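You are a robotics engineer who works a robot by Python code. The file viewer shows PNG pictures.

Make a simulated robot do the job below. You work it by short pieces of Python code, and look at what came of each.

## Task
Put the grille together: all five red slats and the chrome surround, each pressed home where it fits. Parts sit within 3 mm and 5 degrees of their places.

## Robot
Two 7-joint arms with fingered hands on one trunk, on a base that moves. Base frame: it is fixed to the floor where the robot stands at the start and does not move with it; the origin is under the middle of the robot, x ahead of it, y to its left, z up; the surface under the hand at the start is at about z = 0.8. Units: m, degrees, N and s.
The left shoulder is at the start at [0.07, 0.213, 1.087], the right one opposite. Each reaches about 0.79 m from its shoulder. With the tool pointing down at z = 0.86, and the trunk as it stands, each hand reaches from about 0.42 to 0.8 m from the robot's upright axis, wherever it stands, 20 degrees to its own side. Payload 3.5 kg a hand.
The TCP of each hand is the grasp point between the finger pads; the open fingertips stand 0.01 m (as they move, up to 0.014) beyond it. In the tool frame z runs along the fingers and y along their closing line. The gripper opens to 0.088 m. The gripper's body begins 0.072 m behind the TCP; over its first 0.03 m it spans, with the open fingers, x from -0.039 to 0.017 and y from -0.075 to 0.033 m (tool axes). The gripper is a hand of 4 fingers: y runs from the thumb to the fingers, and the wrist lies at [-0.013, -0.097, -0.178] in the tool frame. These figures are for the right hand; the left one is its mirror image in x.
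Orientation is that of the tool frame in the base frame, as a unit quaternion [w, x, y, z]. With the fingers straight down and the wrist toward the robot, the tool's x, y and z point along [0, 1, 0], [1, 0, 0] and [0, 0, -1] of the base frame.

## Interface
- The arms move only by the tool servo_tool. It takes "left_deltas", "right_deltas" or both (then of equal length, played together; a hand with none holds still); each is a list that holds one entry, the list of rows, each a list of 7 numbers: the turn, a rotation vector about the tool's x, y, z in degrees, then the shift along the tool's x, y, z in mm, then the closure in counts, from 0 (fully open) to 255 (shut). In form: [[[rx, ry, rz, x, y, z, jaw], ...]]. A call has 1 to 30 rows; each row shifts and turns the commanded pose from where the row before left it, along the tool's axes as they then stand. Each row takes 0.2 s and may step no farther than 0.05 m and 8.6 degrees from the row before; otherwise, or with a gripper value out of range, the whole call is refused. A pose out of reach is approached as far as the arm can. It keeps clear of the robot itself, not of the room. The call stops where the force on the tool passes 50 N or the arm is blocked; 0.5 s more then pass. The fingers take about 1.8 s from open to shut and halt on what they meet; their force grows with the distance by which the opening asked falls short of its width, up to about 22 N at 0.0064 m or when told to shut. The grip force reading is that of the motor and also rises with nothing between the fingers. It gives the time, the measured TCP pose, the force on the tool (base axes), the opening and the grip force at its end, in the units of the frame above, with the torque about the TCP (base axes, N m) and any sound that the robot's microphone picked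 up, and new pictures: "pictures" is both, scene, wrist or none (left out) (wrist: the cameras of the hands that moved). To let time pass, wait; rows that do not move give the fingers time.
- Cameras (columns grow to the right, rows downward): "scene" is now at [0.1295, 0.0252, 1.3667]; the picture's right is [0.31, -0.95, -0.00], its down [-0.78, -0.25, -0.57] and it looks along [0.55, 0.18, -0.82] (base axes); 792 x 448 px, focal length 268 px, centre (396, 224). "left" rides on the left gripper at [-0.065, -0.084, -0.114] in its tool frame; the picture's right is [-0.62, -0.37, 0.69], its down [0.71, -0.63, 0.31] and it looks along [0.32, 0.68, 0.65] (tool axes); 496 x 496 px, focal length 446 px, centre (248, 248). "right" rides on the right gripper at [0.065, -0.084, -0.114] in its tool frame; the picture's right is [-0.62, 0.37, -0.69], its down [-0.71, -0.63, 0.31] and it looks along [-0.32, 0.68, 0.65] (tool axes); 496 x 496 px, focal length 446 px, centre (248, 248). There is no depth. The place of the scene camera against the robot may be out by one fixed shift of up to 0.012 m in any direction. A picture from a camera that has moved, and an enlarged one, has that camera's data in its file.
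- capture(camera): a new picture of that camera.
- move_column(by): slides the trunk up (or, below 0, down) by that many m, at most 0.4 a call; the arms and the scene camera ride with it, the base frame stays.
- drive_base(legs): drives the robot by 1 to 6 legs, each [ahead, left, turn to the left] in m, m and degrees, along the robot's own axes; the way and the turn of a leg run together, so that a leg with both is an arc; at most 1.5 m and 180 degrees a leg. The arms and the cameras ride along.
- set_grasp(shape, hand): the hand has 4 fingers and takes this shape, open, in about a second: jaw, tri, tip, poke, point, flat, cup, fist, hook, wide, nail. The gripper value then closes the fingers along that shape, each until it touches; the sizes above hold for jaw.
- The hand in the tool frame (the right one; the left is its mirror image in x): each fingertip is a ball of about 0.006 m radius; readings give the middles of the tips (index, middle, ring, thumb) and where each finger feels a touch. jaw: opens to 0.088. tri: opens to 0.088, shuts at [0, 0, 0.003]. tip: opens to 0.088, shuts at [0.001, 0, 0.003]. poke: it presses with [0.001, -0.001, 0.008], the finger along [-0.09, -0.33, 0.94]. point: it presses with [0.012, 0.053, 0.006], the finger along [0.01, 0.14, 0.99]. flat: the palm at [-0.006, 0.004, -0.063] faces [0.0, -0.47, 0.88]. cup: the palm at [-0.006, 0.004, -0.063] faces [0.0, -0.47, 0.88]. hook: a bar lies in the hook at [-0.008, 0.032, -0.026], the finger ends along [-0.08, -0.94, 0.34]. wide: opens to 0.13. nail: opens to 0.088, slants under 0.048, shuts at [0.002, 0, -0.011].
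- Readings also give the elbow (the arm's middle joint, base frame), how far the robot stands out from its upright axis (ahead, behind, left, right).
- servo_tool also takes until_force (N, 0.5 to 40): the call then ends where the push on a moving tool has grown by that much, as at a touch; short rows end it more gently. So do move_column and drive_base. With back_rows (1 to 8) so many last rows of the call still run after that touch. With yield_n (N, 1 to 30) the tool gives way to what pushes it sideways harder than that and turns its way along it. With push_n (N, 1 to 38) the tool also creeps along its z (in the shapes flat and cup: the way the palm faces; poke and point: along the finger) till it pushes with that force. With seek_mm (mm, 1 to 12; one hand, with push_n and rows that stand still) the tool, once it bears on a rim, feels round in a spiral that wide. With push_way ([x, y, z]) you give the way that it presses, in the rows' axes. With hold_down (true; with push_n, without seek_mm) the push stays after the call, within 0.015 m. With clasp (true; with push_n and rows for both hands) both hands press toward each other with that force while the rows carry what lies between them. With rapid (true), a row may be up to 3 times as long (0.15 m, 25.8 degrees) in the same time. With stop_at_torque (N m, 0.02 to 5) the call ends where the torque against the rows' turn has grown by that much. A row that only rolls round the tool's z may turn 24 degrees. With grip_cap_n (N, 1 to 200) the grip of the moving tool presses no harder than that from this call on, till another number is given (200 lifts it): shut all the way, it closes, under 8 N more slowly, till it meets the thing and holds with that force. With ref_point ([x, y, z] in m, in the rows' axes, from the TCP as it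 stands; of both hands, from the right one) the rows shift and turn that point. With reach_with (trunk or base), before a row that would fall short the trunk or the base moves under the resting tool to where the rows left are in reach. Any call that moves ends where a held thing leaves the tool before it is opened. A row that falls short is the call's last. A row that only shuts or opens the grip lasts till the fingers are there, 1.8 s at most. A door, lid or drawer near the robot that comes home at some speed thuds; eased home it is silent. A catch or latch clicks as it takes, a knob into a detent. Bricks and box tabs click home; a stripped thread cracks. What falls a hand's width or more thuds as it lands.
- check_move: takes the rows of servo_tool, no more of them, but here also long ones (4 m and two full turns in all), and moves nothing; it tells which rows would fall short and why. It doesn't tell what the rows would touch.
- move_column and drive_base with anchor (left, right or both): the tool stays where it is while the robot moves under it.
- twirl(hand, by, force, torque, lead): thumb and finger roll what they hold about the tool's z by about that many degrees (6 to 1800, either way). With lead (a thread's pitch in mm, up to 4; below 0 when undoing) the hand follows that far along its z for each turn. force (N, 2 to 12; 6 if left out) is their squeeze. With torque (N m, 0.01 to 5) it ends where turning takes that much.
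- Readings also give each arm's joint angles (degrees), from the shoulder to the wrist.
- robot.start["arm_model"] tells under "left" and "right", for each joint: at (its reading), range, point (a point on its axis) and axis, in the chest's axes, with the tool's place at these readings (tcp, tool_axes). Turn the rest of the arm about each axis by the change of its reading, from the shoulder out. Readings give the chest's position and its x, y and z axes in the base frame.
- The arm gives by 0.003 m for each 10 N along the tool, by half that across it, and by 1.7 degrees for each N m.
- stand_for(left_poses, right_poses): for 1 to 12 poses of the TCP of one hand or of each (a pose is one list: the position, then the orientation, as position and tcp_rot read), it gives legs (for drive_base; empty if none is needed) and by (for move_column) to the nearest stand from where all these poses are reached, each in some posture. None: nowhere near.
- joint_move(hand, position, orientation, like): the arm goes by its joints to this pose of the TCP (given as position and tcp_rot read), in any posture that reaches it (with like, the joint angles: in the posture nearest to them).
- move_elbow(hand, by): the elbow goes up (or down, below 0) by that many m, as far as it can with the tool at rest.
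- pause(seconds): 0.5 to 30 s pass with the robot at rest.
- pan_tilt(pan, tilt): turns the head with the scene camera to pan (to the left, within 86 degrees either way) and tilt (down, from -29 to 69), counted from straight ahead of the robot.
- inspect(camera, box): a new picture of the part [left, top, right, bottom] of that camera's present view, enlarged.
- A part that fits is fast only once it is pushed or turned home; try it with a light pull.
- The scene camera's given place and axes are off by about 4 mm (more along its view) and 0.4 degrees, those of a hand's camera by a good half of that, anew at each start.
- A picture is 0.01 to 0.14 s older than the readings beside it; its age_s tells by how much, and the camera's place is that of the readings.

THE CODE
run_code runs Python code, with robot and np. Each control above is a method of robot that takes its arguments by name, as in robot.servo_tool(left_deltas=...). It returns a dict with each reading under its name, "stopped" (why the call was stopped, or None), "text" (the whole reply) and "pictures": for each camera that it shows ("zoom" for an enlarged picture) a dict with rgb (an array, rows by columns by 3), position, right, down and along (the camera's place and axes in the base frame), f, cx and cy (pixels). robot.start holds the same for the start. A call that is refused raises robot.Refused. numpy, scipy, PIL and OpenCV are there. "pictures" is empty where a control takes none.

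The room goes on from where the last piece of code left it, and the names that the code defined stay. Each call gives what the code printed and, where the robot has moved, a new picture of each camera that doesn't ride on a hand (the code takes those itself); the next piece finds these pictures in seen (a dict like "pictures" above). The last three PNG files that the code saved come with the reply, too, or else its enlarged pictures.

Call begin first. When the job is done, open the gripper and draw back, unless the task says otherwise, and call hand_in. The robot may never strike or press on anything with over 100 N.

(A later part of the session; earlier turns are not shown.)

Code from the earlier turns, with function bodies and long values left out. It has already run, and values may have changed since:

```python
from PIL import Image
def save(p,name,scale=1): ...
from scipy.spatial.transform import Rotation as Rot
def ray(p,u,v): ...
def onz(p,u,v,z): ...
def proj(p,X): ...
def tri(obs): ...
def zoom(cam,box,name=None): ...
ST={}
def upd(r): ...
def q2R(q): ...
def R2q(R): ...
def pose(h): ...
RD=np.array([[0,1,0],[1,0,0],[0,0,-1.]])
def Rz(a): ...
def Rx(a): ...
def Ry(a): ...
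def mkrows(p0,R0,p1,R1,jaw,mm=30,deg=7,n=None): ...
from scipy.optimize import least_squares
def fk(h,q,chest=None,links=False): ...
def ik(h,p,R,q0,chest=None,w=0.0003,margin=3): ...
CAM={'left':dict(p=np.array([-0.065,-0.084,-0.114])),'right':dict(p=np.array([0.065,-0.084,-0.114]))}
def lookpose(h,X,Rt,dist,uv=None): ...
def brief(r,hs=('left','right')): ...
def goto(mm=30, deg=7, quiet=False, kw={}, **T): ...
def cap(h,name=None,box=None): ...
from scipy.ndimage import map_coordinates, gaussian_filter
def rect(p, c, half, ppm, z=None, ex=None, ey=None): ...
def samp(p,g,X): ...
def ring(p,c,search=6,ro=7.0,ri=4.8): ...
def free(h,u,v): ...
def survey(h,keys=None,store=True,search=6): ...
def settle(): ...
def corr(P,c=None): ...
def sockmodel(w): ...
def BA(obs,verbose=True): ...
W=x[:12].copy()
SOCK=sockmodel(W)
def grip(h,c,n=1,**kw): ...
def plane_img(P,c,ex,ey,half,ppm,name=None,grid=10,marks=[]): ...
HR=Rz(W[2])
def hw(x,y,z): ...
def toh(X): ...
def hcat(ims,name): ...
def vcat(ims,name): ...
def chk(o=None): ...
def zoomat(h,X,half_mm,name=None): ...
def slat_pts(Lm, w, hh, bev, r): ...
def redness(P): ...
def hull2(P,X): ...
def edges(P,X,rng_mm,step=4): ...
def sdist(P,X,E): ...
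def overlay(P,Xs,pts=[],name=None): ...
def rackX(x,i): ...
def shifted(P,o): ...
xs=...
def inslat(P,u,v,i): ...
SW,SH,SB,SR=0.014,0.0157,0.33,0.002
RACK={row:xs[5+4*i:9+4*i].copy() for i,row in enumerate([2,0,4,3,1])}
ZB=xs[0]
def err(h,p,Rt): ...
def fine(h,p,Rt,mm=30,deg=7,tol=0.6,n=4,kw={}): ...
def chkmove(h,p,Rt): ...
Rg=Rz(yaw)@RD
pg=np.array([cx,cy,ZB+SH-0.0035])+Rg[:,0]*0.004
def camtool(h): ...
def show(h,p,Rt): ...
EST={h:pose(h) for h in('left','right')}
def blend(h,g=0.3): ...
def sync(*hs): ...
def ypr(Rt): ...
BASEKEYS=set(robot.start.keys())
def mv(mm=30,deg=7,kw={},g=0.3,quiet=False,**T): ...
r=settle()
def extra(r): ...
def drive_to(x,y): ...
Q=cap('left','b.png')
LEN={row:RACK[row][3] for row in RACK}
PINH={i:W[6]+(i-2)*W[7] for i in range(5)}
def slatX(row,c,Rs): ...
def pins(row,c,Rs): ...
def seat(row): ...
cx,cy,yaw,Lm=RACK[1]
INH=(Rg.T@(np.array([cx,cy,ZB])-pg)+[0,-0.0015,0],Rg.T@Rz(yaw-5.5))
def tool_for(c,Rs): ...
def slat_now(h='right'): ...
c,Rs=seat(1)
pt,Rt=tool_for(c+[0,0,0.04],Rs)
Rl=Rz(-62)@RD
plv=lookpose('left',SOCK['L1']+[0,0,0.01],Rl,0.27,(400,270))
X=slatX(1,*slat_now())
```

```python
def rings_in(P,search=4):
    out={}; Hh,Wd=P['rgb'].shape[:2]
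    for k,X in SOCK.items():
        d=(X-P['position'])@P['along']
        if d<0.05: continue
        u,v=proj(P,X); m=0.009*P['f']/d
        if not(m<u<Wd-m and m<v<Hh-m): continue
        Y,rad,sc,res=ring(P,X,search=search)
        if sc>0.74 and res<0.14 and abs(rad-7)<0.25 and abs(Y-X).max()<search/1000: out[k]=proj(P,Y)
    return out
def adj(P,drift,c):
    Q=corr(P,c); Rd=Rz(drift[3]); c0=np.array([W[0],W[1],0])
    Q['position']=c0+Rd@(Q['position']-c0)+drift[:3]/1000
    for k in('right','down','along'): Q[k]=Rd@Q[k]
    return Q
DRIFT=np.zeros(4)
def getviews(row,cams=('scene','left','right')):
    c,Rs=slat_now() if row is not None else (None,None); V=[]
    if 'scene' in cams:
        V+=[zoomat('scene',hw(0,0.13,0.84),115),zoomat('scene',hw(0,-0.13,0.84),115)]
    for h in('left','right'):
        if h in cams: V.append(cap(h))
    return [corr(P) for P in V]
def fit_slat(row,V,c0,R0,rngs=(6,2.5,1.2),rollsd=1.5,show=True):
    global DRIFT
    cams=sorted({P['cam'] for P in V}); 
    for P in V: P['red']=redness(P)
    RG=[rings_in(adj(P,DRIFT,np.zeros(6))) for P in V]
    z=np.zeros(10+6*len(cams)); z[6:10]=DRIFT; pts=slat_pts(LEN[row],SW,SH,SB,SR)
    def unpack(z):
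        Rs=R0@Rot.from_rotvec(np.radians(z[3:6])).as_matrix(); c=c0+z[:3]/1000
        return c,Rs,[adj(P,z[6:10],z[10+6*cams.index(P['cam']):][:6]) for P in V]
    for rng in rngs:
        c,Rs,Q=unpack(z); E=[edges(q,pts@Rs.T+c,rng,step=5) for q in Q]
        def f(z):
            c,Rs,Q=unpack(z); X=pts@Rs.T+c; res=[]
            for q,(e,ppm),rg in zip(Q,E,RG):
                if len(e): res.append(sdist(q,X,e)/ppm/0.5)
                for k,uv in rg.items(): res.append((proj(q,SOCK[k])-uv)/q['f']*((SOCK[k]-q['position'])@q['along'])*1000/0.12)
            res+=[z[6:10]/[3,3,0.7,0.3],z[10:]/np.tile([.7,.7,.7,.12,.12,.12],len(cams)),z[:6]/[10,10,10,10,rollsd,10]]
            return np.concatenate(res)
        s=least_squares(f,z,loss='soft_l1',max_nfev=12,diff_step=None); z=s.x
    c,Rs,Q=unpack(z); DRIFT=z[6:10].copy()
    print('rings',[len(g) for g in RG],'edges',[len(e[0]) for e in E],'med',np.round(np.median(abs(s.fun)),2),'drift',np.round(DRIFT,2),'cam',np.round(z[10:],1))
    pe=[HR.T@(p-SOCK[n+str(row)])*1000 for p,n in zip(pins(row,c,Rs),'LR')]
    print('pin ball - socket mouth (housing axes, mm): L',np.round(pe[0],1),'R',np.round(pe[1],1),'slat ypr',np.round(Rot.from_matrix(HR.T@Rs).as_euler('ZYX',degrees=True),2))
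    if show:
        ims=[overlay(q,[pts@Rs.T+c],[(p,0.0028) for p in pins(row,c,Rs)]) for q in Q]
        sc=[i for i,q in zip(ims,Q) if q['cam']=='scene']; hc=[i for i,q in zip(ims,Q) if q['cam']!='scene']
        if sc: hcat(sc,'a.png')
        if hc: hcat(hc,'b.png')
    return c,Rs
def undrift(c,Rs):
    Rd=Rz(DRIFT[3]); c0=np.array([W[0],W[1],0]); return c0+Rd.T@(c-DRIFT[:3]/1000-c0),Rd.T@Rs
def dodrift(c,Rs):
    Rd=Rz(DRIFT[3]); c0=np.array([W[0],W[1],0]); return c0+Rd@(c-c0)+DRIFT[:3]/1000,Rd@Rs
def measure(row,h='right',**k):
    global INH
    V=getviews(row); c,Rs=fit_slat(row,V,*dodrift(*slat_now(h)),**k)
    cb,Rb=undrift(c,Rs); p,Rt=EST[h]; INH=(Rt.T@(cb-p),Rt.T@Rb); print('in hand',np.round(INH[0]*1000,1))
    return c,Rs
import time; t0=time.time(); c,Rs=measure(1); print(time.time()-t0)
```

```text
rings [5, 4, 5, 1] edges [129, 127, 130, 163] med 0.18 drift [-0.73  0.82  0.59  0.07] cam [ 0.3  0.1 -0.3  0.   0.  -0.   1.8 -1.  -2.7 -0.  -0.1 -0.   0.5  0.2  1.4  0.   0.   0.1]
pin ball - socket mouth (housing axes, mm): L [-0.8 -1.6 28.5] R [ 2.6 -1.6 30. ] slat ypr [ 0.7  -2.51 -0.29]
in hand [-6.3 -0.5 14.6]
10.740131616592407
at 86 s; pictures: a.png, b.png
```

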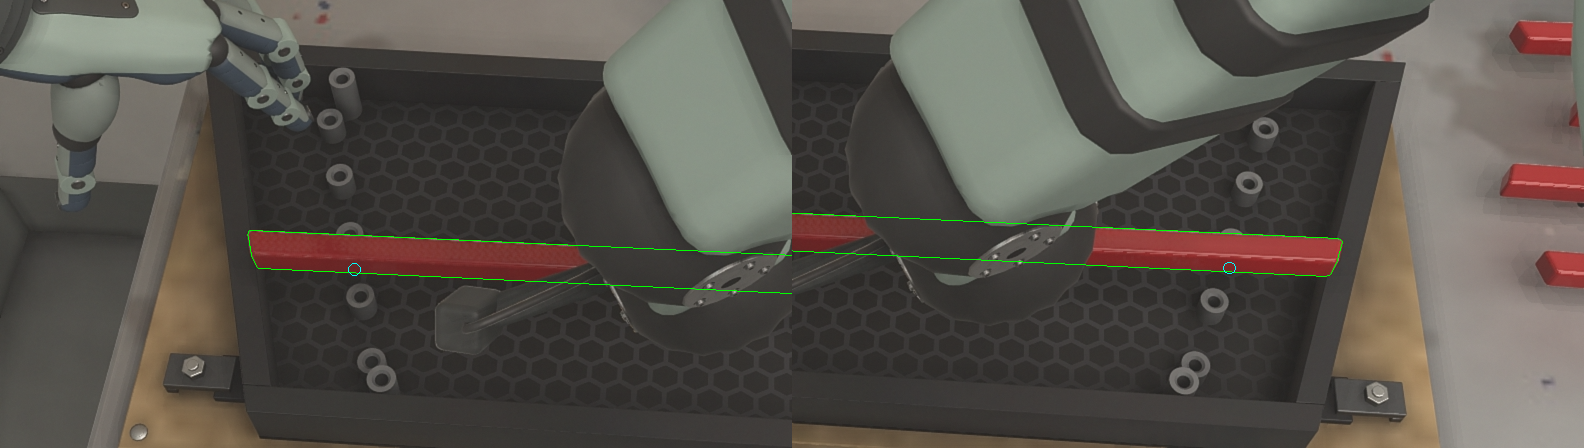

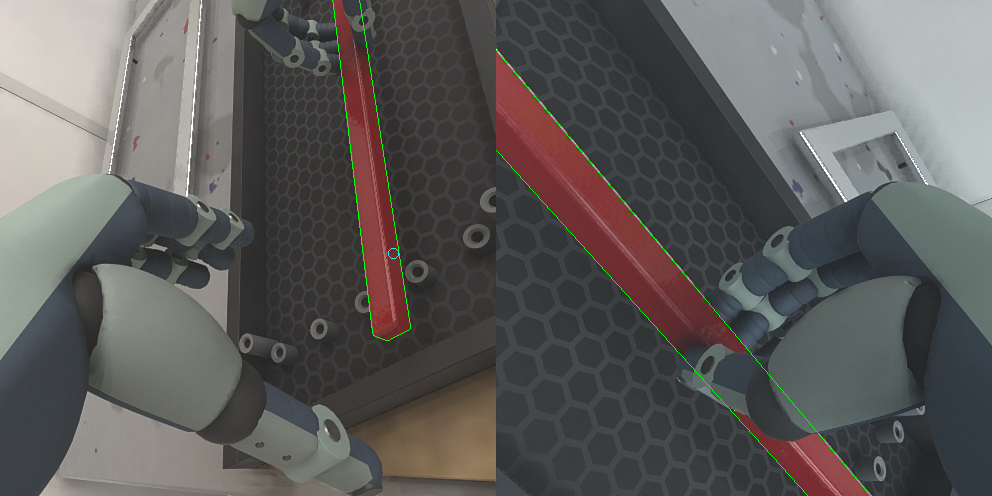

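```python
def target(row,dz,h='right'):
    c,Rs=seat(row); return tool_for(*undrift(c+[0,0,dz],Rs))
pt,Rt=target(1,0.0155); print(pt,ypr(Rt))
mv(right=(pt,Rt),mm=6)
c,Rs=measure(1,rngs=(2.5,1.2))
Q=zoomat('scene',SOCK['L1'],28);Q2=zoomat('scene',SOCK['R1'],28)
hcat([Image.fromarray(q['rgb']).point(lambda v:min(255,int(v*1.8))) for q in(Q,Q2)],'c.png')
```

```text
[0.5006 0.5339 0.8572] [1.38 2.46 0.52]
right p [0.5007 0.5335 0.8572] ypr [1.45 2.44 0.45] dev [ 0.2 -1.2  0.1] [-0.21 -0.07  0.24] F [-0.27, 0.13, -0.13] M [-0.03, -0.02, -0.04] w 0.0066
rings [5, 4, 5, 1] edges [117, 126, 127, 164] med 0.25 drift [-0.65  0.92  0.43  0.08] cam [ 0.3 -0.  -0.3  0.1  0.  -0.   0.7 -1.1 -1.8  0.  -0.4  0.   0.5  0.1  1.1  0.   0.   0.1]
pin ball - socket mouth (housing axes, mm): L [-0.5 -0.2  6.7] R [ 0.6 -0.2  7.2] slat ypr [ 0.22 -0.18 -0.11]
in hand [-6.2 -0.7 14.4]
at 87 s; pictures: scene, a.png, b.png, c.png
```

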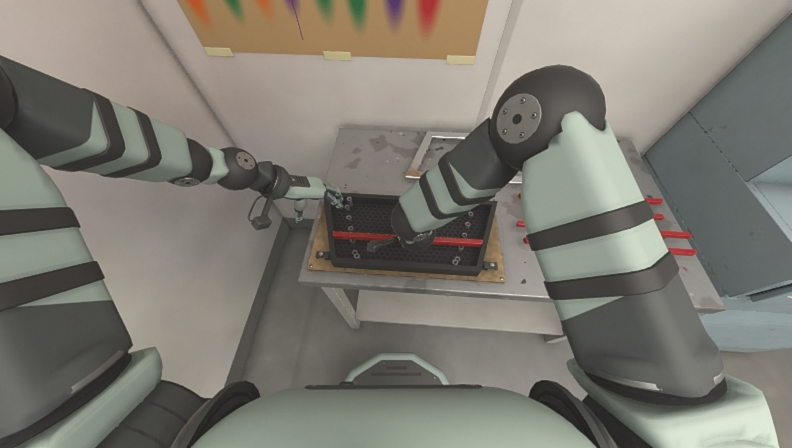

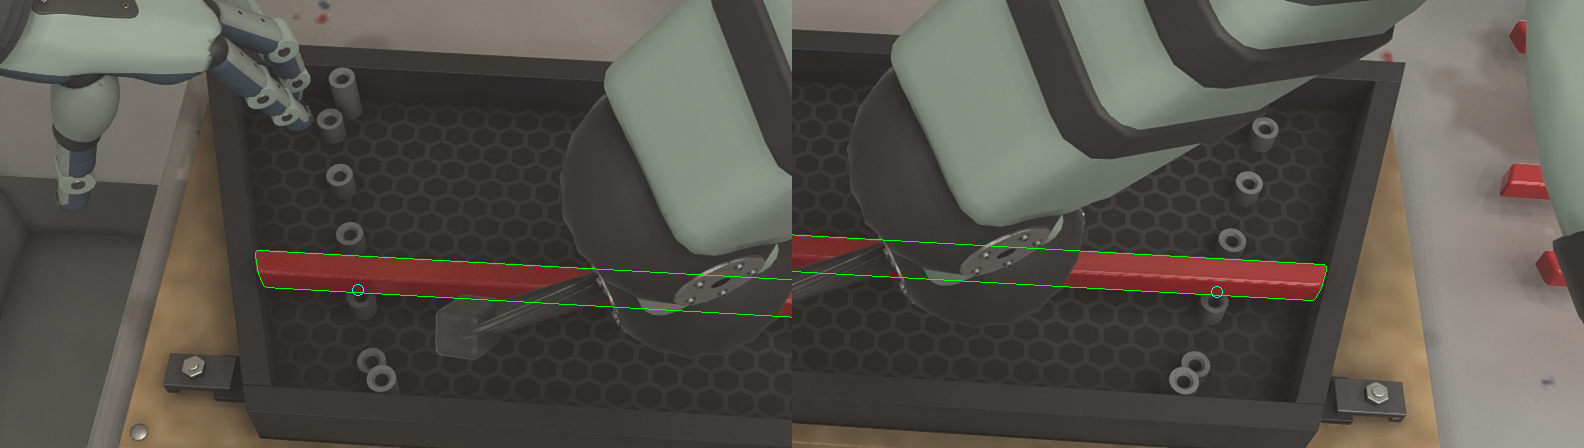

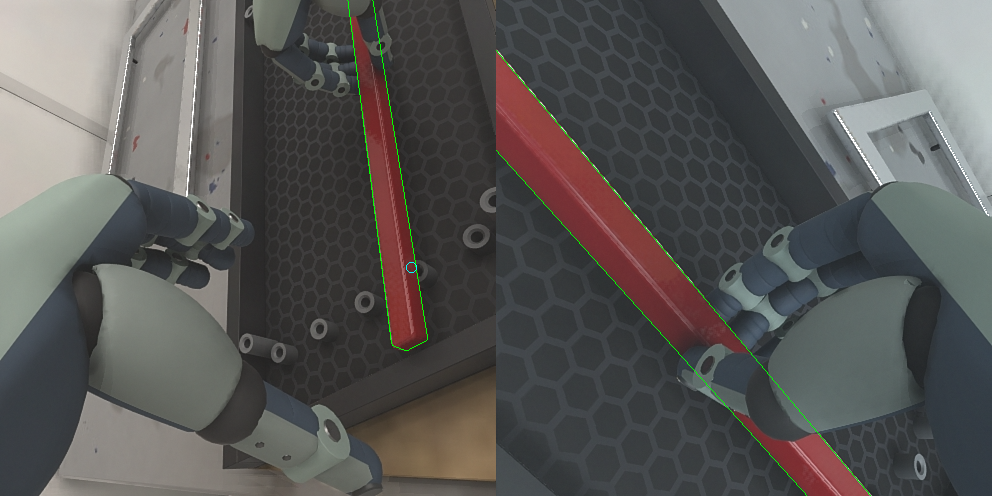

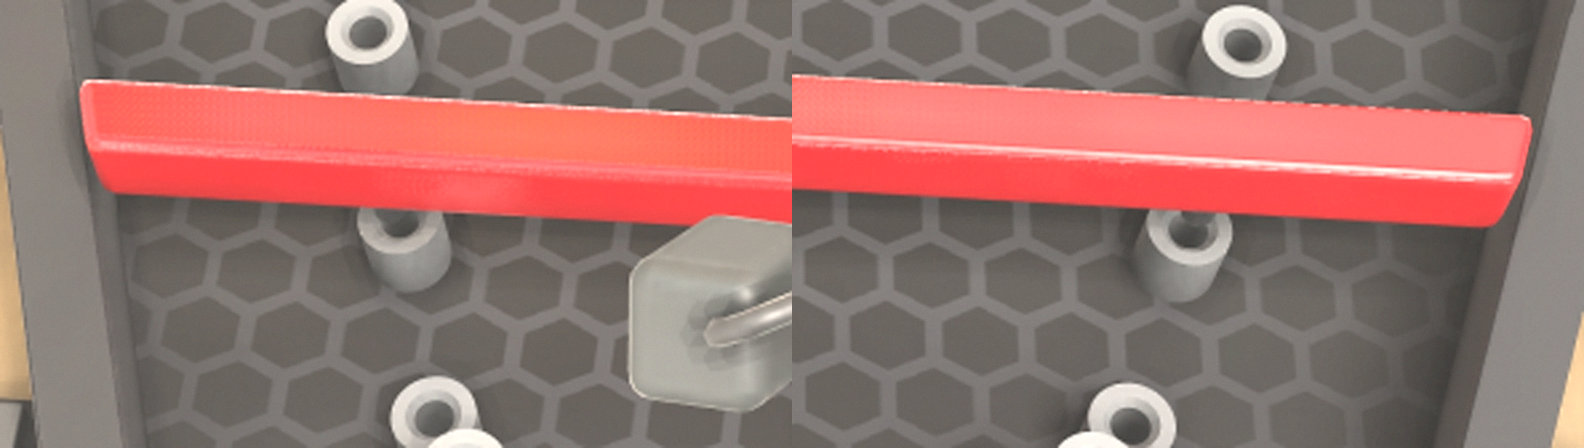

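```python
for dz in(0.0125,0.010,0.008,0.006,0.004,0.002):
    pt,Rt=target(1,dz); print(dz,end=' ')
    r=mv(right=(pt,Rt),mm=1.5,kw=dict(until_force=6),g=0.1)
    if r['stopped']: break
keep=INH; c,Rs=measure(1,rngs=(3,1.2))
```

```text
0.0125 right p [0.5008 0.5336 0.8542] ypr [1.22 2.6  0.61] dev [ 0.8 -0.2  0.2] [ 0.24 -0.14 -0.14] F [0.31, 0.21, -0.03] M [0.02, -0.01, -0.02] w 0.0066
0.01 right p [0.5006 0.5336 0.8519] ypr [1.22 2.59 0.61] dev [-1.  -0.4  1.9] [ 0.3  -0.17 -0.12] F [-0.06, -0.17, -0.15] M [0.05, 0.03, 0.0] w 0.0066
0.008 right p [0.5006 0.5337 0.8498] ypr [1.22 2.6  0.6 ] dev [-0.8  0.7  1.4] [ 0.22 -0.16 -0.09] F [0.24, -0.28, 0.32] M [-0.01, -0.01, 0.0] w 0.0065
0.006 right p [0.5007 0.5336 0.8478] ypr [1.22 2.6  0.61] dev [-0.  -0.1  1.5] [ 0.24 -0.15 -0.15] F [-0.6, -0.08, 3.76] M [-0.01, 0.04, 0.03] w 0.0065
0.004 right p [0.5008 0.5336 0.8459] ypr [1.22 2.64 0.59] dev [ 0.7 -0.6  2.3] [ 0.1   0.28 -0.11] F [-0.22, 0.08, 6.58] M [-0.03, 0.0, 0.03] w 0.0065
0.002 right p [0.5013 0.533  0.8478] ypr [1.21 2.71 0.81] dev [ 0.6 -0.6  4.1] [ 0.23  0.1  -0.03] F [0.32, -0.01, 8.39] M [-0.05, 0.06, 0.03] w 0.0065
rings [5, 4, 5, 1] edges [118, 125, 117, 163] med 0.28 drift [-0.59  0.75  0.17  0.03] cam [ 0.9  0.1 -0.1  0.1  0.   0.   1.5 -1.2 -2.4  0.  -0.2  0.   0.5  0.1  0.8  0.   0.   0. ]
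pin ball - socket mouth (housing axes, mm): L [ 1.8 -0.1 -3.8] R [-2.4  0.   2.6] slat ypr [-0.81 -0.03 -1.27]
in hand [-5.3 -1.7 12.3]
at 95 s; pictures: scene, a.png, b.png
```

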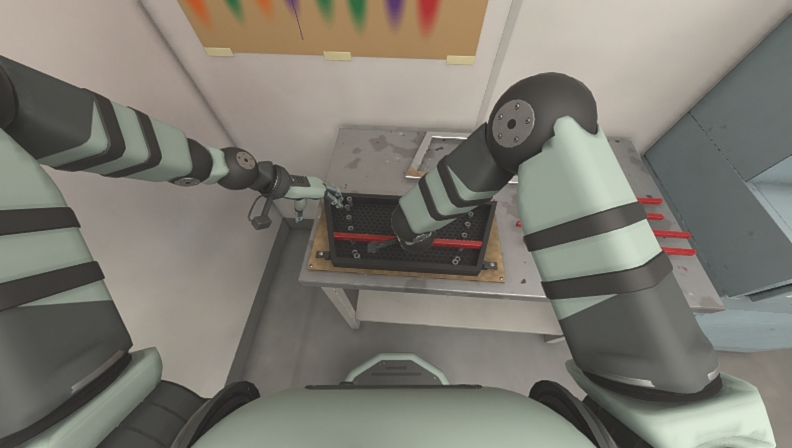

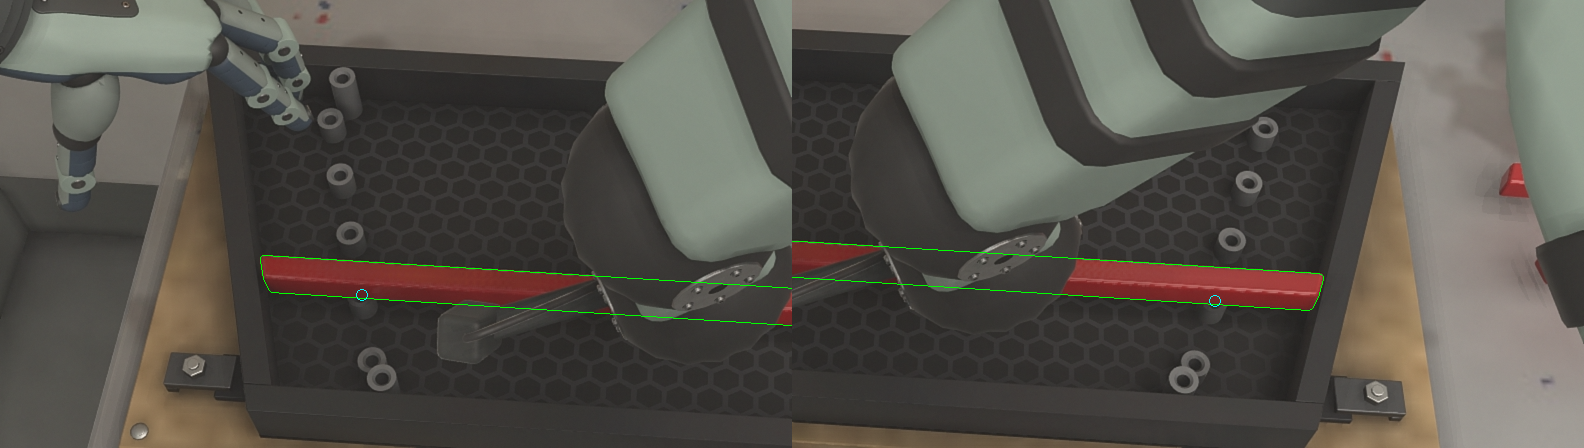

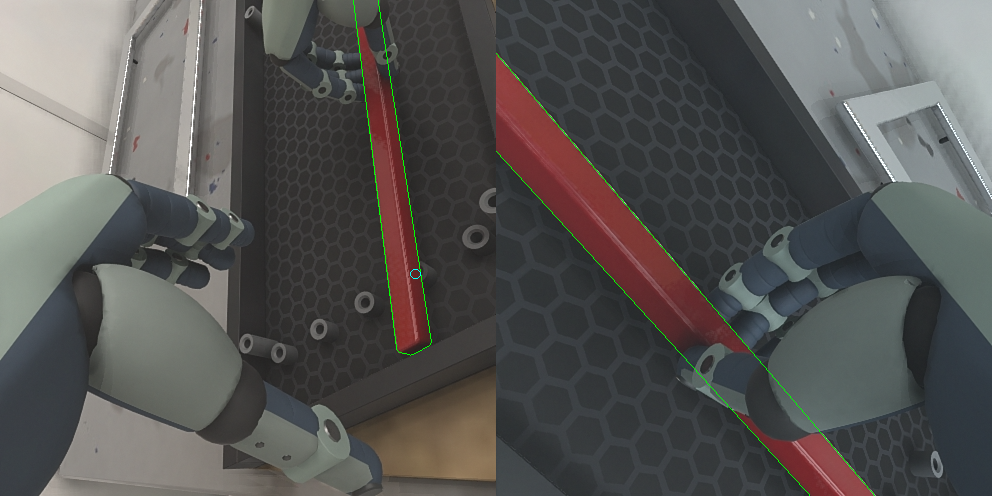

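```python
for yaw,pit in[(-110,0),(-130,0),(-150,0),(-130,-15),(-10,-20),(-25,-25)]:
    Rl=Rz(yaw)@Ry(pit)@RD; plv=lookpose('left',SOCK['L1']+[0,0,0.005],Rl,0.30,(390,200)); cp=plv+Rl@CAM['left']['p']
    print(yaw,pit,plv,'cam rel',cp-SOCK['L1'],[np.round(v) for v in ik('left',plv,Rl,ST['left_joint angles'])])
```

```text
-110 0 [0.5891 0.7456 0.9582] cam rel [0.0492 0.1739 0.2444] [array([111.,  19.,  14.,  58., -34., -70., -90.]), np.float64(0.0), np.float64(0.0)]
-130 0 [0.6091 0.7133 0.9582] cam rel [0.1057 0.1466 0.2444] [array([  99.,   11.,   27.,   34.,  -18.,  -92., -112.]), np.float64(0.0), np.float64(0.0)]
-150 0 [0.6168 0.6761 0.9582] cam rel [0.1495 0.1016 0.2444] [array([  91.,   -3.,   22.,   11.,   -0., -108., -141.]), np.float64(7.0), np.float64(2.0)]
-130 -15 [0.6279 0.7357 0.929 ] cam rel [0.1416 0.1894 0.1896] [array([  85.,    9.,   37.,   11.,    0., -106., -131.]), np.float64(22.0), np.float64(6.0)]
-10 -20 [0.3852 0.747  0.9177] cam rel [-0.2498  0.0306  0.1684] [array([ 100.,   45.,   -5.,  141.,  -81.,   40., -118.]), np.float64(48.0), np.float64(7.0)]
-25 -25 [0.4024 0.779  0.9057] cam rel [-0.2454  0.0998  0.1458] [array([ 111.,   44.,  -22.,  141.,  -81.,   24., -119.]), np.float64(4.0), np.float64(1.0)]
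at 95 s; pictures: none, as the robot has not moved
```

```python
Rl=Rz(-128)@RD; plv=lookpose('left',SOCK['L1']+[0,-0.01,0.005],Rl,0.30,(380,220))
mv(left=(plv,Rl),mm=20)
print(ST['left_joint angles'],ST['right_position'],ST['right_ft_force'])
c,Rs=measure(1,rngs=(3,1.2))
Q=zoomat('left',SOCK['L1']+[0,0.01,0.005],45); Image.fromarray(Q['rgb']).point(lambda v:min(255,int(v*1.8))).save('c.png')
```

```text
left p [0.5947 0.712  0.9605] ypr [-128.     -0.06    0.01] dev [-0.1  0.4  1.7] [-0.19  0.09  0.  ] F [0.05, -0.05, -0.11] M [-0.01, -0.04, -0.02] w 0.0878
[101.5, 13.4, 22.6, 41.0, -41.0, -86.8, -90.9] [0.5017, 0.5327, 0.848] [-0.2, -0.3, 9.3]
rings [5, 4, 6, 0] edges [116, 124, 58, 164] med 0.24 drift [-0.15 -0.61  0.59 -0.  ] cam [-0.1 -0.2  0.2 -0.  -0.1  0.1  1.  -0.2 -5.7  0.   0.  -0.  -0.2  0.1  0.9 -0.  -0.   0. ]
pin ball - socket mouth (housing axes, mm): L [ 0.1 -0.3 -3. ] R [-3.1 -0.2  2.2] slat ypr [-0.7   4.1  -1.03]
in hand [-4.1 -2.7 12.6]
at 99 s; pictures: scene, a.png, b.png, c.png
```

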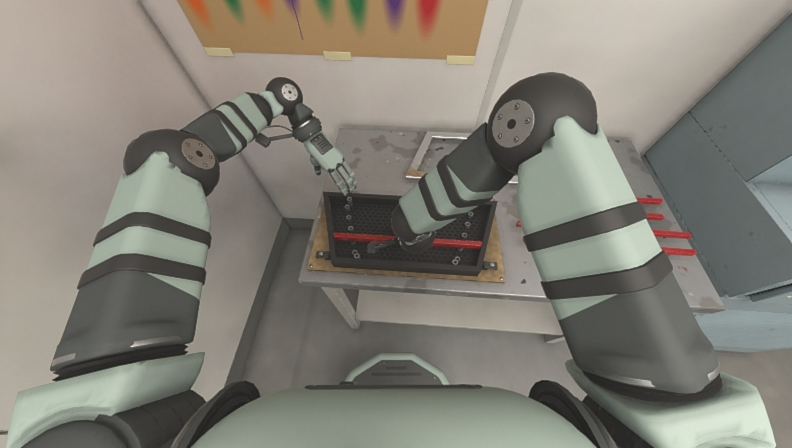

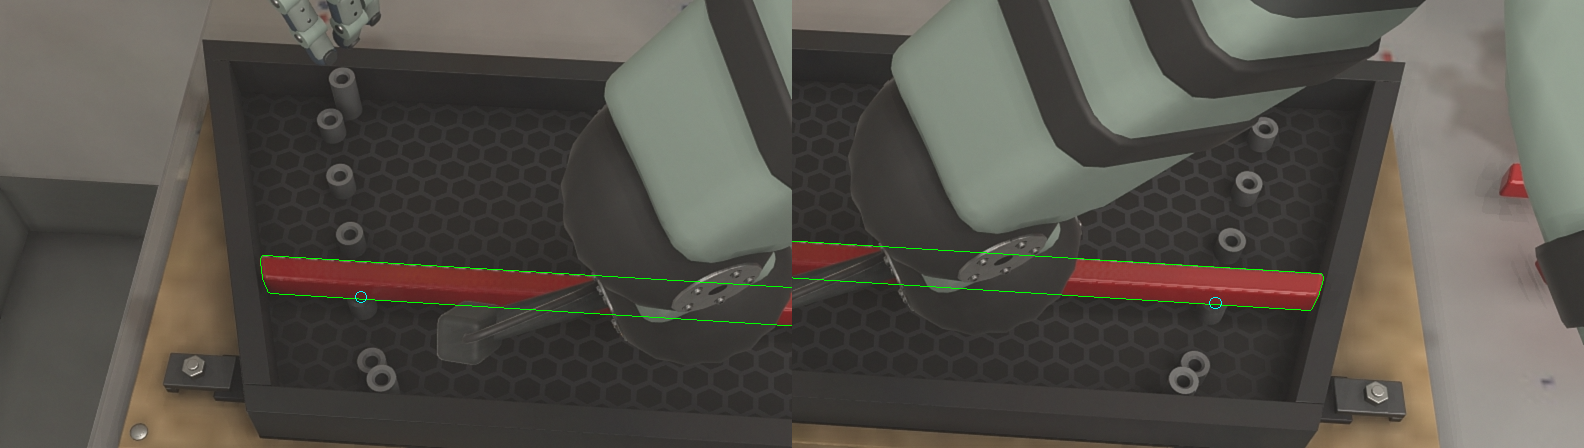

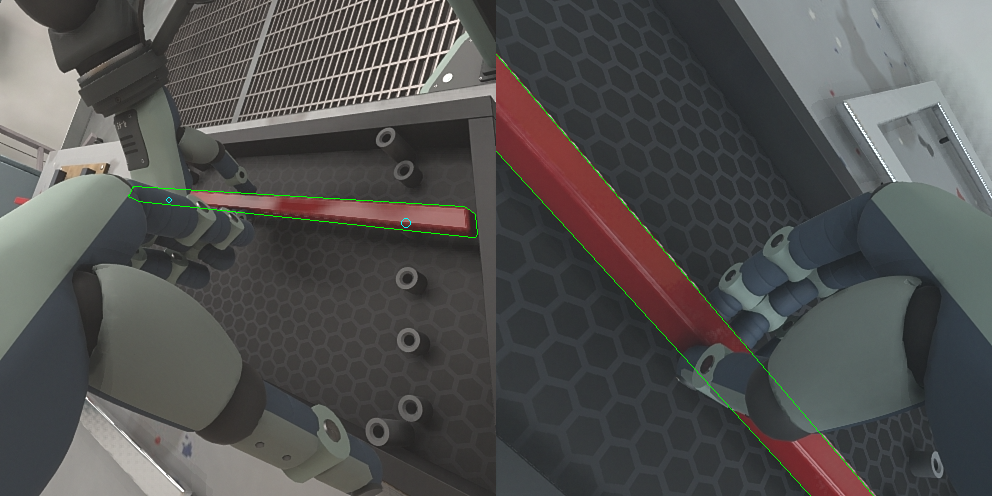

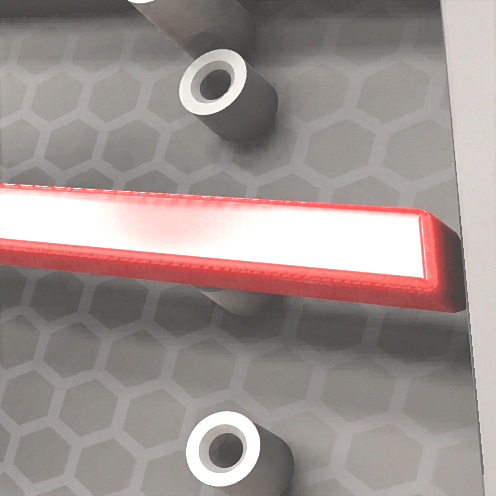

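```python
def redness(P):
    a=np.asarray(P['rgb']).astype(float); return gaussian_filter(a[...,0]-(a[...,1]+a[...,2])/2,0.6)
def edges(P,X,rng_mm,step=4):
    hh=hull2(P,X)
    if hh is None: return np.zeros((0,2)),1
    H,uv=hh; V=uv[H.vertices]; V=np.vstack([V,V[:1]]); sl=np.r_[0,np.cumsum(np.linalg.norm(np.diff(V,axis=0),axis=1))]
    t=np.arange(0,sl[-1],step); Pn=np.c_[np.interp(t,sl,V[:,0]),np.interp(t,sl,V[:,1])]
    Hh,Wd=P['red'].shape
    Pn=Pn[(Pn[:,0]>5)&(Pn[:,0]<Wd-5)&(Pn[:,1]>5)&(Pn[:,1]<Hh-5)]
    if len(Pn)==0: return np.zeros((0,2)),1
    N=H.equations[(Pn@H.equations[:,:2].T+H.equations[:,2]).argmax(1),:2]
    ppm=P['f']/max(0.15,np.median((X-P['position'])@P['along']))/1000
    rg=max(2.5,rng_mm*ppm); s=np.arange(-rg-3,rg+3.01,0.25)
    S=Pn[:,None,:]+N[:,None,:]*s[None,:,None]-0.5
    v=map_coordinates(P['red'],[S[...,1],S[...,0]],order=1,mode='nearest'); out=[]
    for i in range(len(Pn)):
        w=v[i]; d=w[:-20]-w[20:]; k=np.argmax(d*(w[20:]<22))
        ins,outv=w[k],w[k+20]
        if ins-outv<25 or outv>22: continue
        th=(ins+outv)/2; kk=np.where((w[k:k+20]>th)&(w[k+1:k+21]<=th))[0]
        if len(kk)==0: continue
        j=k+kk[-1]; se=s[j]+0.25*(w[j]-th)/(w[j]-w[j+1])
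        if abs(se)<rg: out.append(Pn[i]+N[i]*se)
    return np.array(out).reshape(-1,2),ppm
def fit_slat(row,V,c0,R0,rngs=(6,2.5,1.2),rollsd=1.5,tiltsd=3,show=True):
    global DRIFT,LASTQ
    cams=sorted({P['cam'] for P in V}); nc=len(cams)
    for P in V: P['red']=redness(P)
    RG=[rings_in(adj(P,DRIFT,np.zeros(6))) for P in V]
    z=np.zeros(10+7*nc+1); z[6:10]=DRIFT
    def unpack(z):
        Rs=R0@Rot.from_rotvec(np.radians(z[3:6])).as_matrix(); c=c0+z[:3]/1000
        return c,Rs,[adj(P,z[6:10],z[10+6*cams.index(P['cam']):][:6]) for P in V],slat_pts(LEN[row]+z[-1]/1000,SW,SH,SB,SR)@Rs.T+c
    for rng in rngs:
        c,Rs,Q,X=unpack(z); E=[edges(q,X,rng,step=4) for q in Q]
        def f(z):
            c,Rs,Q,X=unpack(z); res=[]
            for q,(e,ppm),rg in zip(Q,E,RG):
                if len(e): res.append((sdist(q,X,e)/ppm-z[10+6*nc+cams.index(q['cam'])])/0.5)
                for k,uv in rg.items(): res.append((proj(q,SOCK[k])-uv)/q['f']*((SOCK[k]-q['position'])@q['along'])*1000/0.12)
            res+=[z[6:10]/[3,3,0.7,0.3],z[10:10+6*nc]/np.tile([.7,.7,.7,.12,.12,.12],nc),z[10+6*nc:-1]/0.6,z[-1:]/1.0,z[:6]/[10,10,10,tiltsd,rollsd,10]]
            return np.concatenate(res)
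        s=least_squares(f,z,loss='soft_l1',max_nfev=12); z=s.x
    c,Rs,Q,X=unpack(z); DRIFT=z[6:10].copy(); LASTQ=Q
    print('rings',[len(g) for g in RG],'edges',[len(e[0]) for e in E],'med',np.round(np.median(abs(s.fun)),2),'drift',np.round(DRIFT,2),'cam',np.round(z[10:10+6*nc],1),'bias,dL',np.round(z[10+6*nc:],2))
    pe=[HR.T@(p-SOCK[n+str(row)])*1000 for p,n in zip(pins(row,c,Rs),'LR')]
    print('pin ball - socket mouth (mm): L',np.round(pe[0],1),'R',np.round(pe[1],1),'slat ypr',np.round(Rot.from_matrix(HR.T@Rs).as_euler('ZYX',degrees=True),2))
    if show:
        ims=[overlay(q,[X],[(p,0.0028) for p in pins(row,c,Rs)]) for q in Q]
        sc=[i for i,q in zip(ims,Q) if q['cam']=='scene']; hc=[i for i,q in zip(ims,Q) if q['cam']!='scene']
        if sc: hcat(sc,'a.png')
        if hc: hcat(hc,'b.png')
    return c,Rs
def getviews(row,cams=('scene','left','right')):
    V=[]
    if 'scene' in cams: V+=[zoomat('scene',hw(0,0.13,0.84),115),zoomat('scene',hw(0,-0.13,0.84),115)]
    for h in('left','right'):
        if h in cams: V.append(cap(h))
    if 'left' in cams and row is not None: V.append(zoomat('left',SOCK['L%d'%row]+[0,-0.03,0.005],85))
    return [corr(P) for P in V]
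c,Rs=measure(1,rngs=(3,1.5,1.2))
```

```text
rings [5, 4, 6, 0, 3] edges [148, 160, 126, 208, 227] med 0.14 drift [ 0.03 -0.65  0.06 -0.03] cam [-0.3 -0.2 -0.   0.  -0.1  0.1  0.   0.  -0.1  0.  -0.  -0.  -0.2 -0.   0.3 -0.  -0.  -0. ] bias,dL [-0.21 -0.35 -0.28  0.04]
pin ball - socket mouth (mm): L [ 0.4 -0.1 -3.2] R [-3.  -0.1  2.5] slat ypr [-0.73  3.49 -1.12]
in hand [-4.  -2.8 12. ]
at 99 s; pictures: a.png, b.png
```

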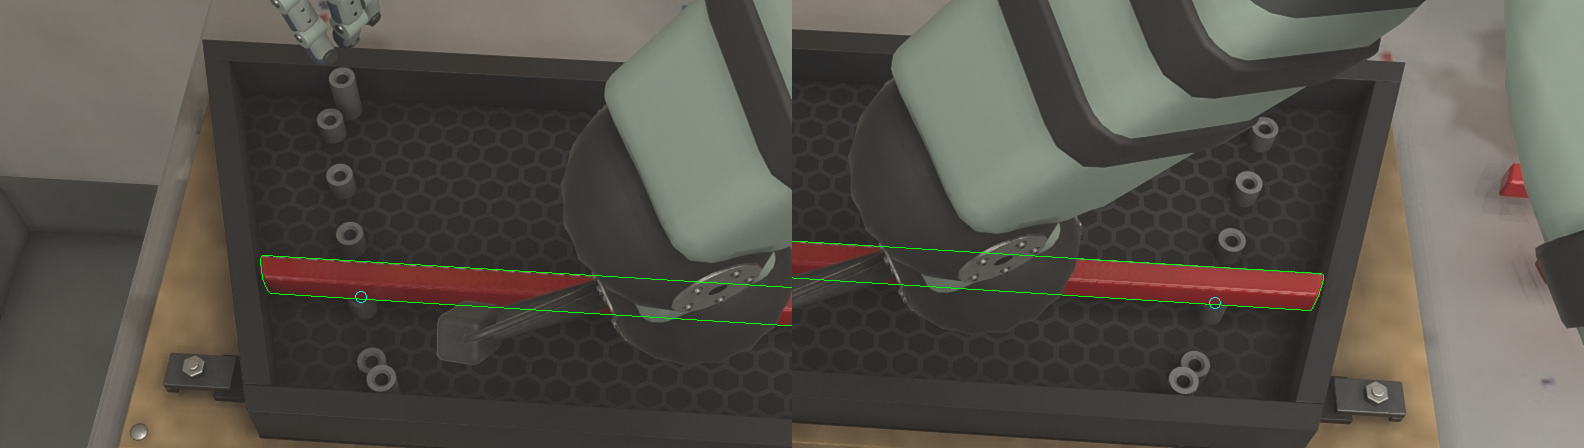

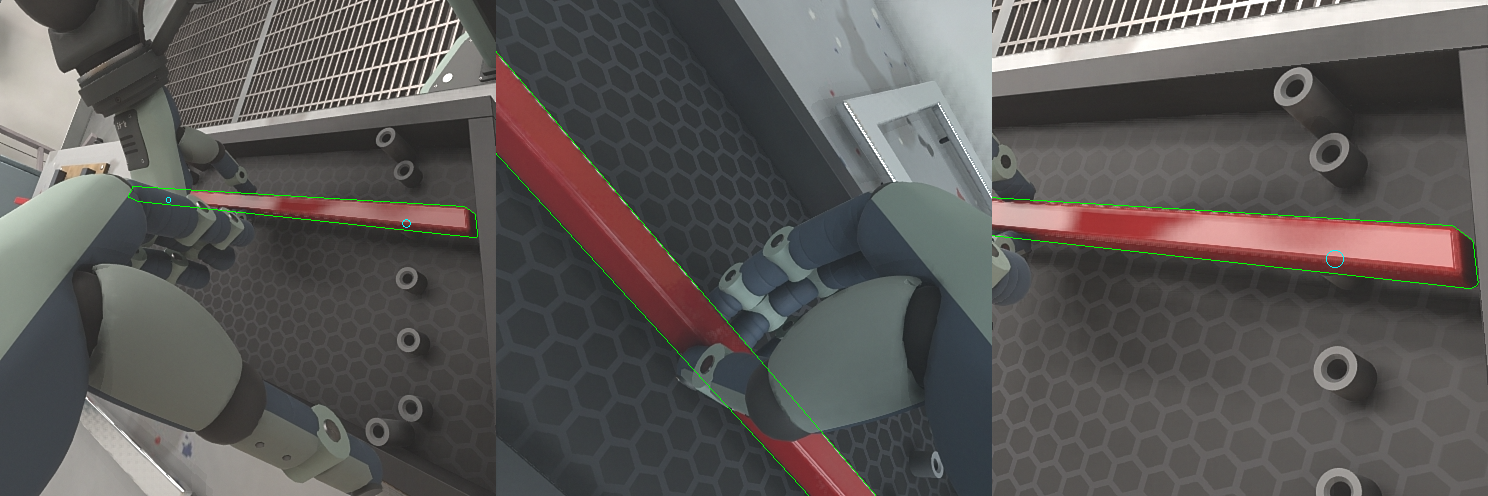

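```python
sync('right'); p,Rt=EST['right']
mv(right=(p+[0,0,0.006],Rt),mm=2,g=0.6)
p,Rt=EST['right']
mv(right=(p+[0,0,0.007],Rt),mm=2,g=0.5)
c,Rs=measure(1,rngs=(4,1.5,1.2),show=False)
pt,Rt=target(1,0.0145); print(pt,ypr(Rt))
mv(right=(pt,Rt),mm=3,g=0.2)
c,Rs=measure(1,rngs=(2,1.2))
```

```text
right p [0.4994 0.5338 0.8481] ypr [1.04 2.89 0.77] dev [-2.1  0.7 -5.7] [ 0.    0.19 -0.09] F [-0.16, 1.01, -0.29] M [-0.02, -0.01, -0.03] w 0.0065
right p [0.4999 0.5345 0.8551] ypr [1.07 2.92 0.72] dev [ 1.   1.4 -0. ] [-0.1   0.05  0.07] F [0.4, 2.26, -1.33] M [-0.05, 0.01, 0.0] w 0.0065
rings [5, 4, 6, 1, 3] edges [145, 163, 128, 205, 229] med 0.14 drift [-0.49 -0.54  0.   -0.02] cam [ 0.  -0.7  0.1  0.  -0.   0.   0.1 -0.  -0.1 -0.   0.   0.  -0.1 -0.3  0.5 -0.  -0.  -0. ] bias,dL [-0.21 -0.32 -0.26 -0.07]
pin ball - socket mouth (mm): L [ 0.4 -0.4 -3.1] R [-4.3  0.3 15.4] slat ypr [-1.13  2.98 -3.69]
in hand [-5.1 -1.5 12.7]
[0.5006 0.5332 0.8553] [ 2.18 -0.41  4.1 ]
right p [0.5007 0.5333 0.8554] ypr [ 2.26 -0.49  4.01] dev [0.5 0.7 0.6] [-0.41 -0.42  0.39] F [0.49, 3.99, -2.41] M [-0.09, 0.01, 0.01] w 0.0064
rings [5, 4, 6, 1, 3] edges [72, 48, 57, 94, 63] med 0.19 drift [-0.41 -0.33  0.04  0.05] cam [-0.1 -0.7  0.1 -0.  -0.1  0.1 -0.  -0.3  0.   0.2  0.   0.1 -0.  -0.2  0.5 -0.  -0.   0.1] bias,dL [-0.17 -0.19 -0.17 -1.69]
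pin ball - socket mouth (mm): L [-0.  -2.1 -1.1] R [ 0.8 -1.7 13.3] slat ypr [ 0.2  -0.69 -2.86]
in hand [-6.9 -1.5 12.6]
at 103 s; pictures: scene, a.png, b.png
```

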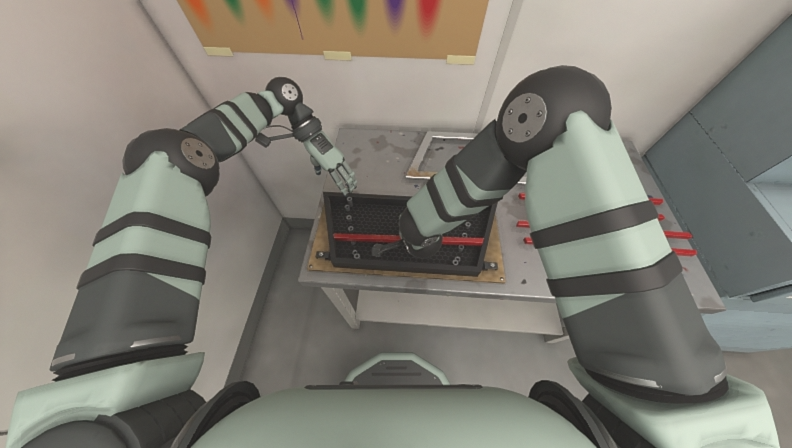

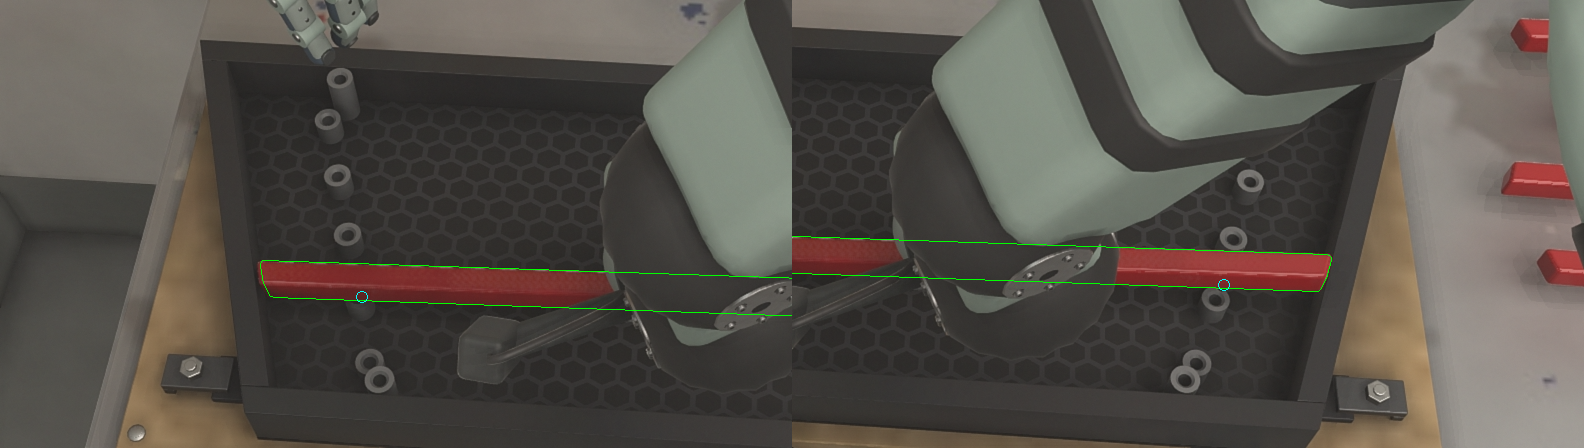

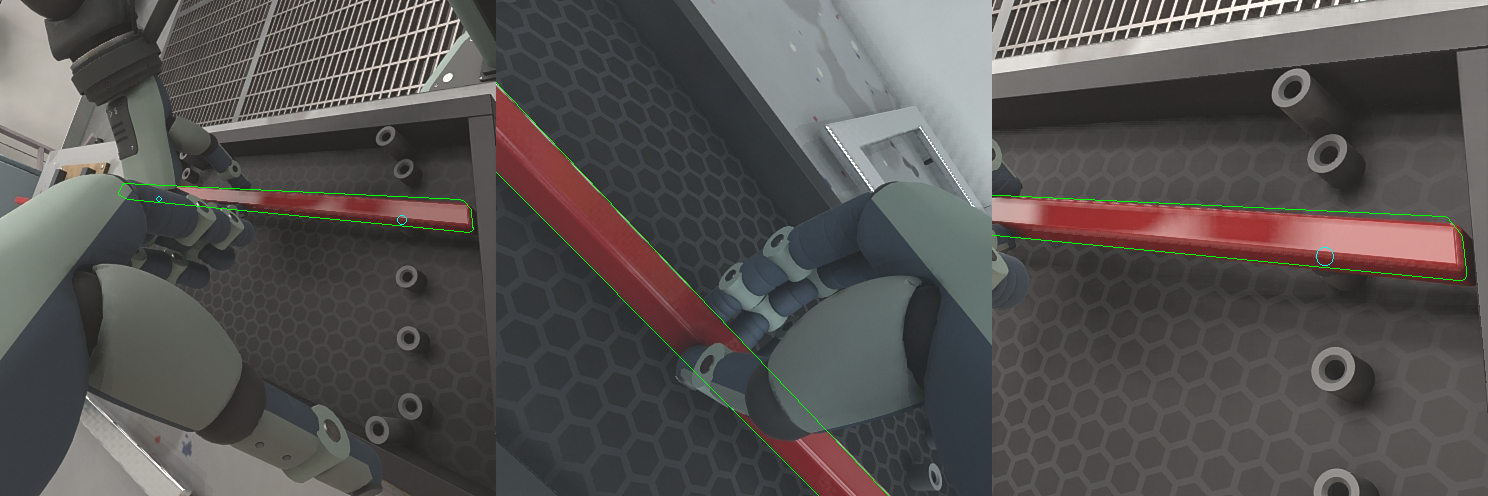

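```python
def from_pins(row,pl_,pr_,roll=0):
    # pin ball offsets from socket mouths, housing axes, mm
    A=SOCK['L%d'%row]+HR@np.array(pl_)/1000;B=SOCK['R%d'%row]+HR@np.array(pr_)/1000
    y=(A-B)/np.linalg.norm(A-B); x_=np.cross(y,[0,0,1]);x_/=np.linalg.norm(x_); Rs=np.stack([x_,y,np.cross(x_,y)],1)@Ry(roll)
    return (A+B)/2+Rs[:,2]*0.0086,Rs
V=getviews(1); c,Rs=fit_slat(1,V,*from_pins(1,[0,0,-3],[0,0,15]),rngs=(6,3,1.5,1.2))
r=settle(); print(r['right_mean force'],ST['right_moment'],ST['right_fingertips'],ST.get('right_touch'))
```

```text
rings [5, 4, 6, 1, 3] edges [172, 155, 129, 200, 230] med 0.13 drift [-0.01 -0.25 -0.03  0.03] cam [-0.1 -0.9  0.3  0.  -0.   0.1 -0.  -0.4  0.2  0.1 -0.  -0.  -0.1 -0.1  0.2 -0.  -0.   0. ] bias,dL [-0.27 -0.28 -0.25 -0.02]
pin ball - socket mouth (mm): L [ 0.4 -0.8 -2.7] R [-0.4 -0.2 16. ] slat ypr [-0.16 -0.11 -3.69]
[0.32, 3.62, -1.87] [-0.12, 0.01, 0.0] [[0.0051, 0.0093, 0.0033], [-0.0086, 0.0077, 0.0033], [-0.0228, 0.0066, -0.0002], [0.0012, -0.0118, 0.0019]] [[0.0061, 0.0057, 0.003], [-0.0068, 0.0041, 0.0031], [-0.0215, 0.0029, -0.0001], [0.0002, -0.009, 0.002]]
at 103 s; pictures: scene, a.png, b.png
```

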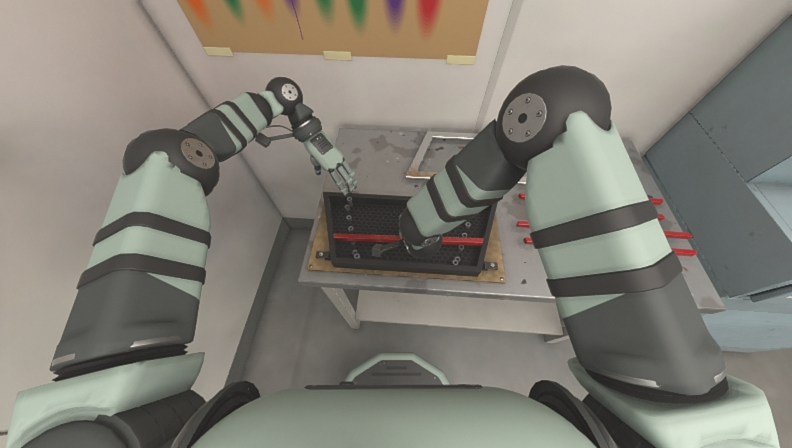

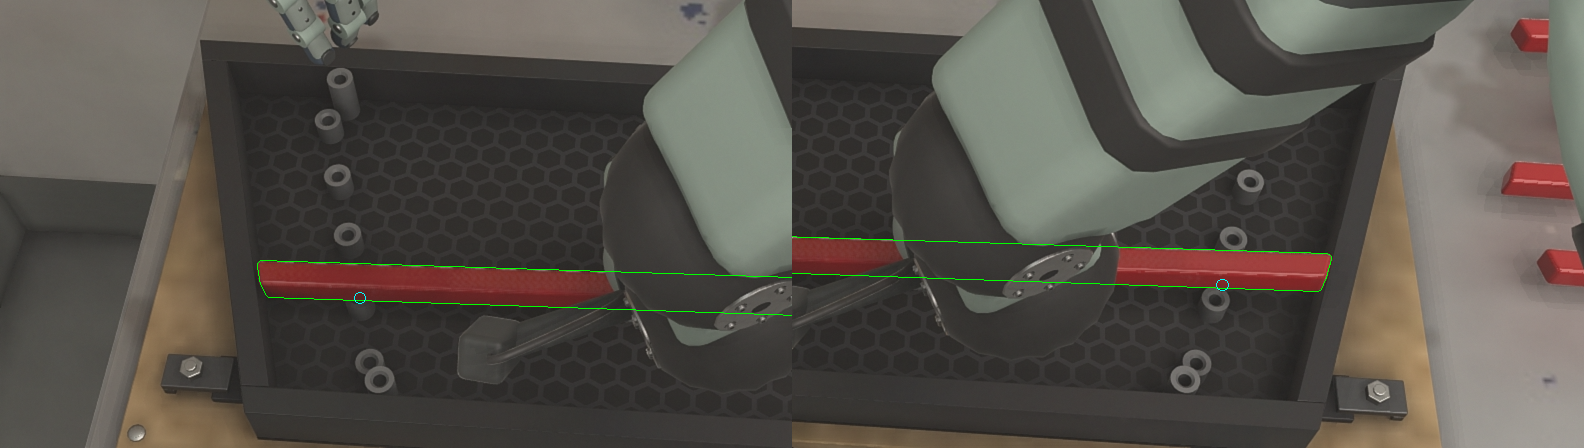

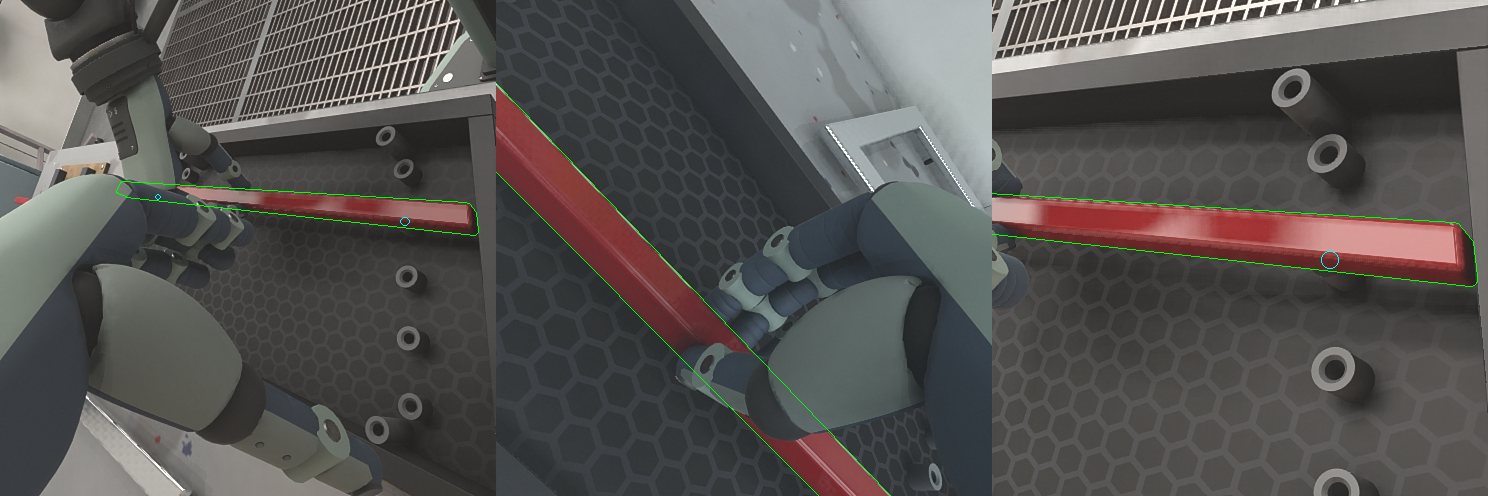

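```python
p,Rt=EST['right']
def E2R(y,p_,r_): return Rot.from_euler('ZYX',[y,p_,r_],degrees=True).as_matrix()@RD
Rt=E2R(2.26,-0.4,1.5)
mv(right=(p+[0.0002,0.0008,-0.0055],Rt),mm=1.5,deg=1,g=0.1)
V=getviews(1); c,Rs=fit_slat(1,V,*from_pins(1,[0,0,-3],[0,0,5]),rngs=(5,2,1.2),show=False)
```

```text
right p [0.5009 0.5341 0.85  ] ypr [ 2.28 -0.41  1.5 ] dev [ 0.3 -0.7  1.1] [-0.04 -0.07  0.25] F [0.33, 1.06, -0.65] M [-0.03, 0.0, -0.01] w 0.0064
rings [5, 3, 6, 0, 3] edges [167, 157, 124, 206, 227] med 0.12 drift [-0.36 -0.45 -0.02  0.01] cam [-0.  -0.6  0.1  0.  -0.   0.1  0.1 -0.1 -0.   0.   0.  -0.  -0.1 -0.2  0.5  0.  -0.   0. ] bias,dL [-0.24 -0.34 -0.28  0.07]
pin ball - socket mouth (mm): L [ 0.3 -0.8 -2.7] R [-0.  -0.7  5.7] slat ypr [-0.06  0.03 -1.65]
at 105 s; pictures: scene, 390_zoom.png, 392_zoom.png, 396_zoom.png
```

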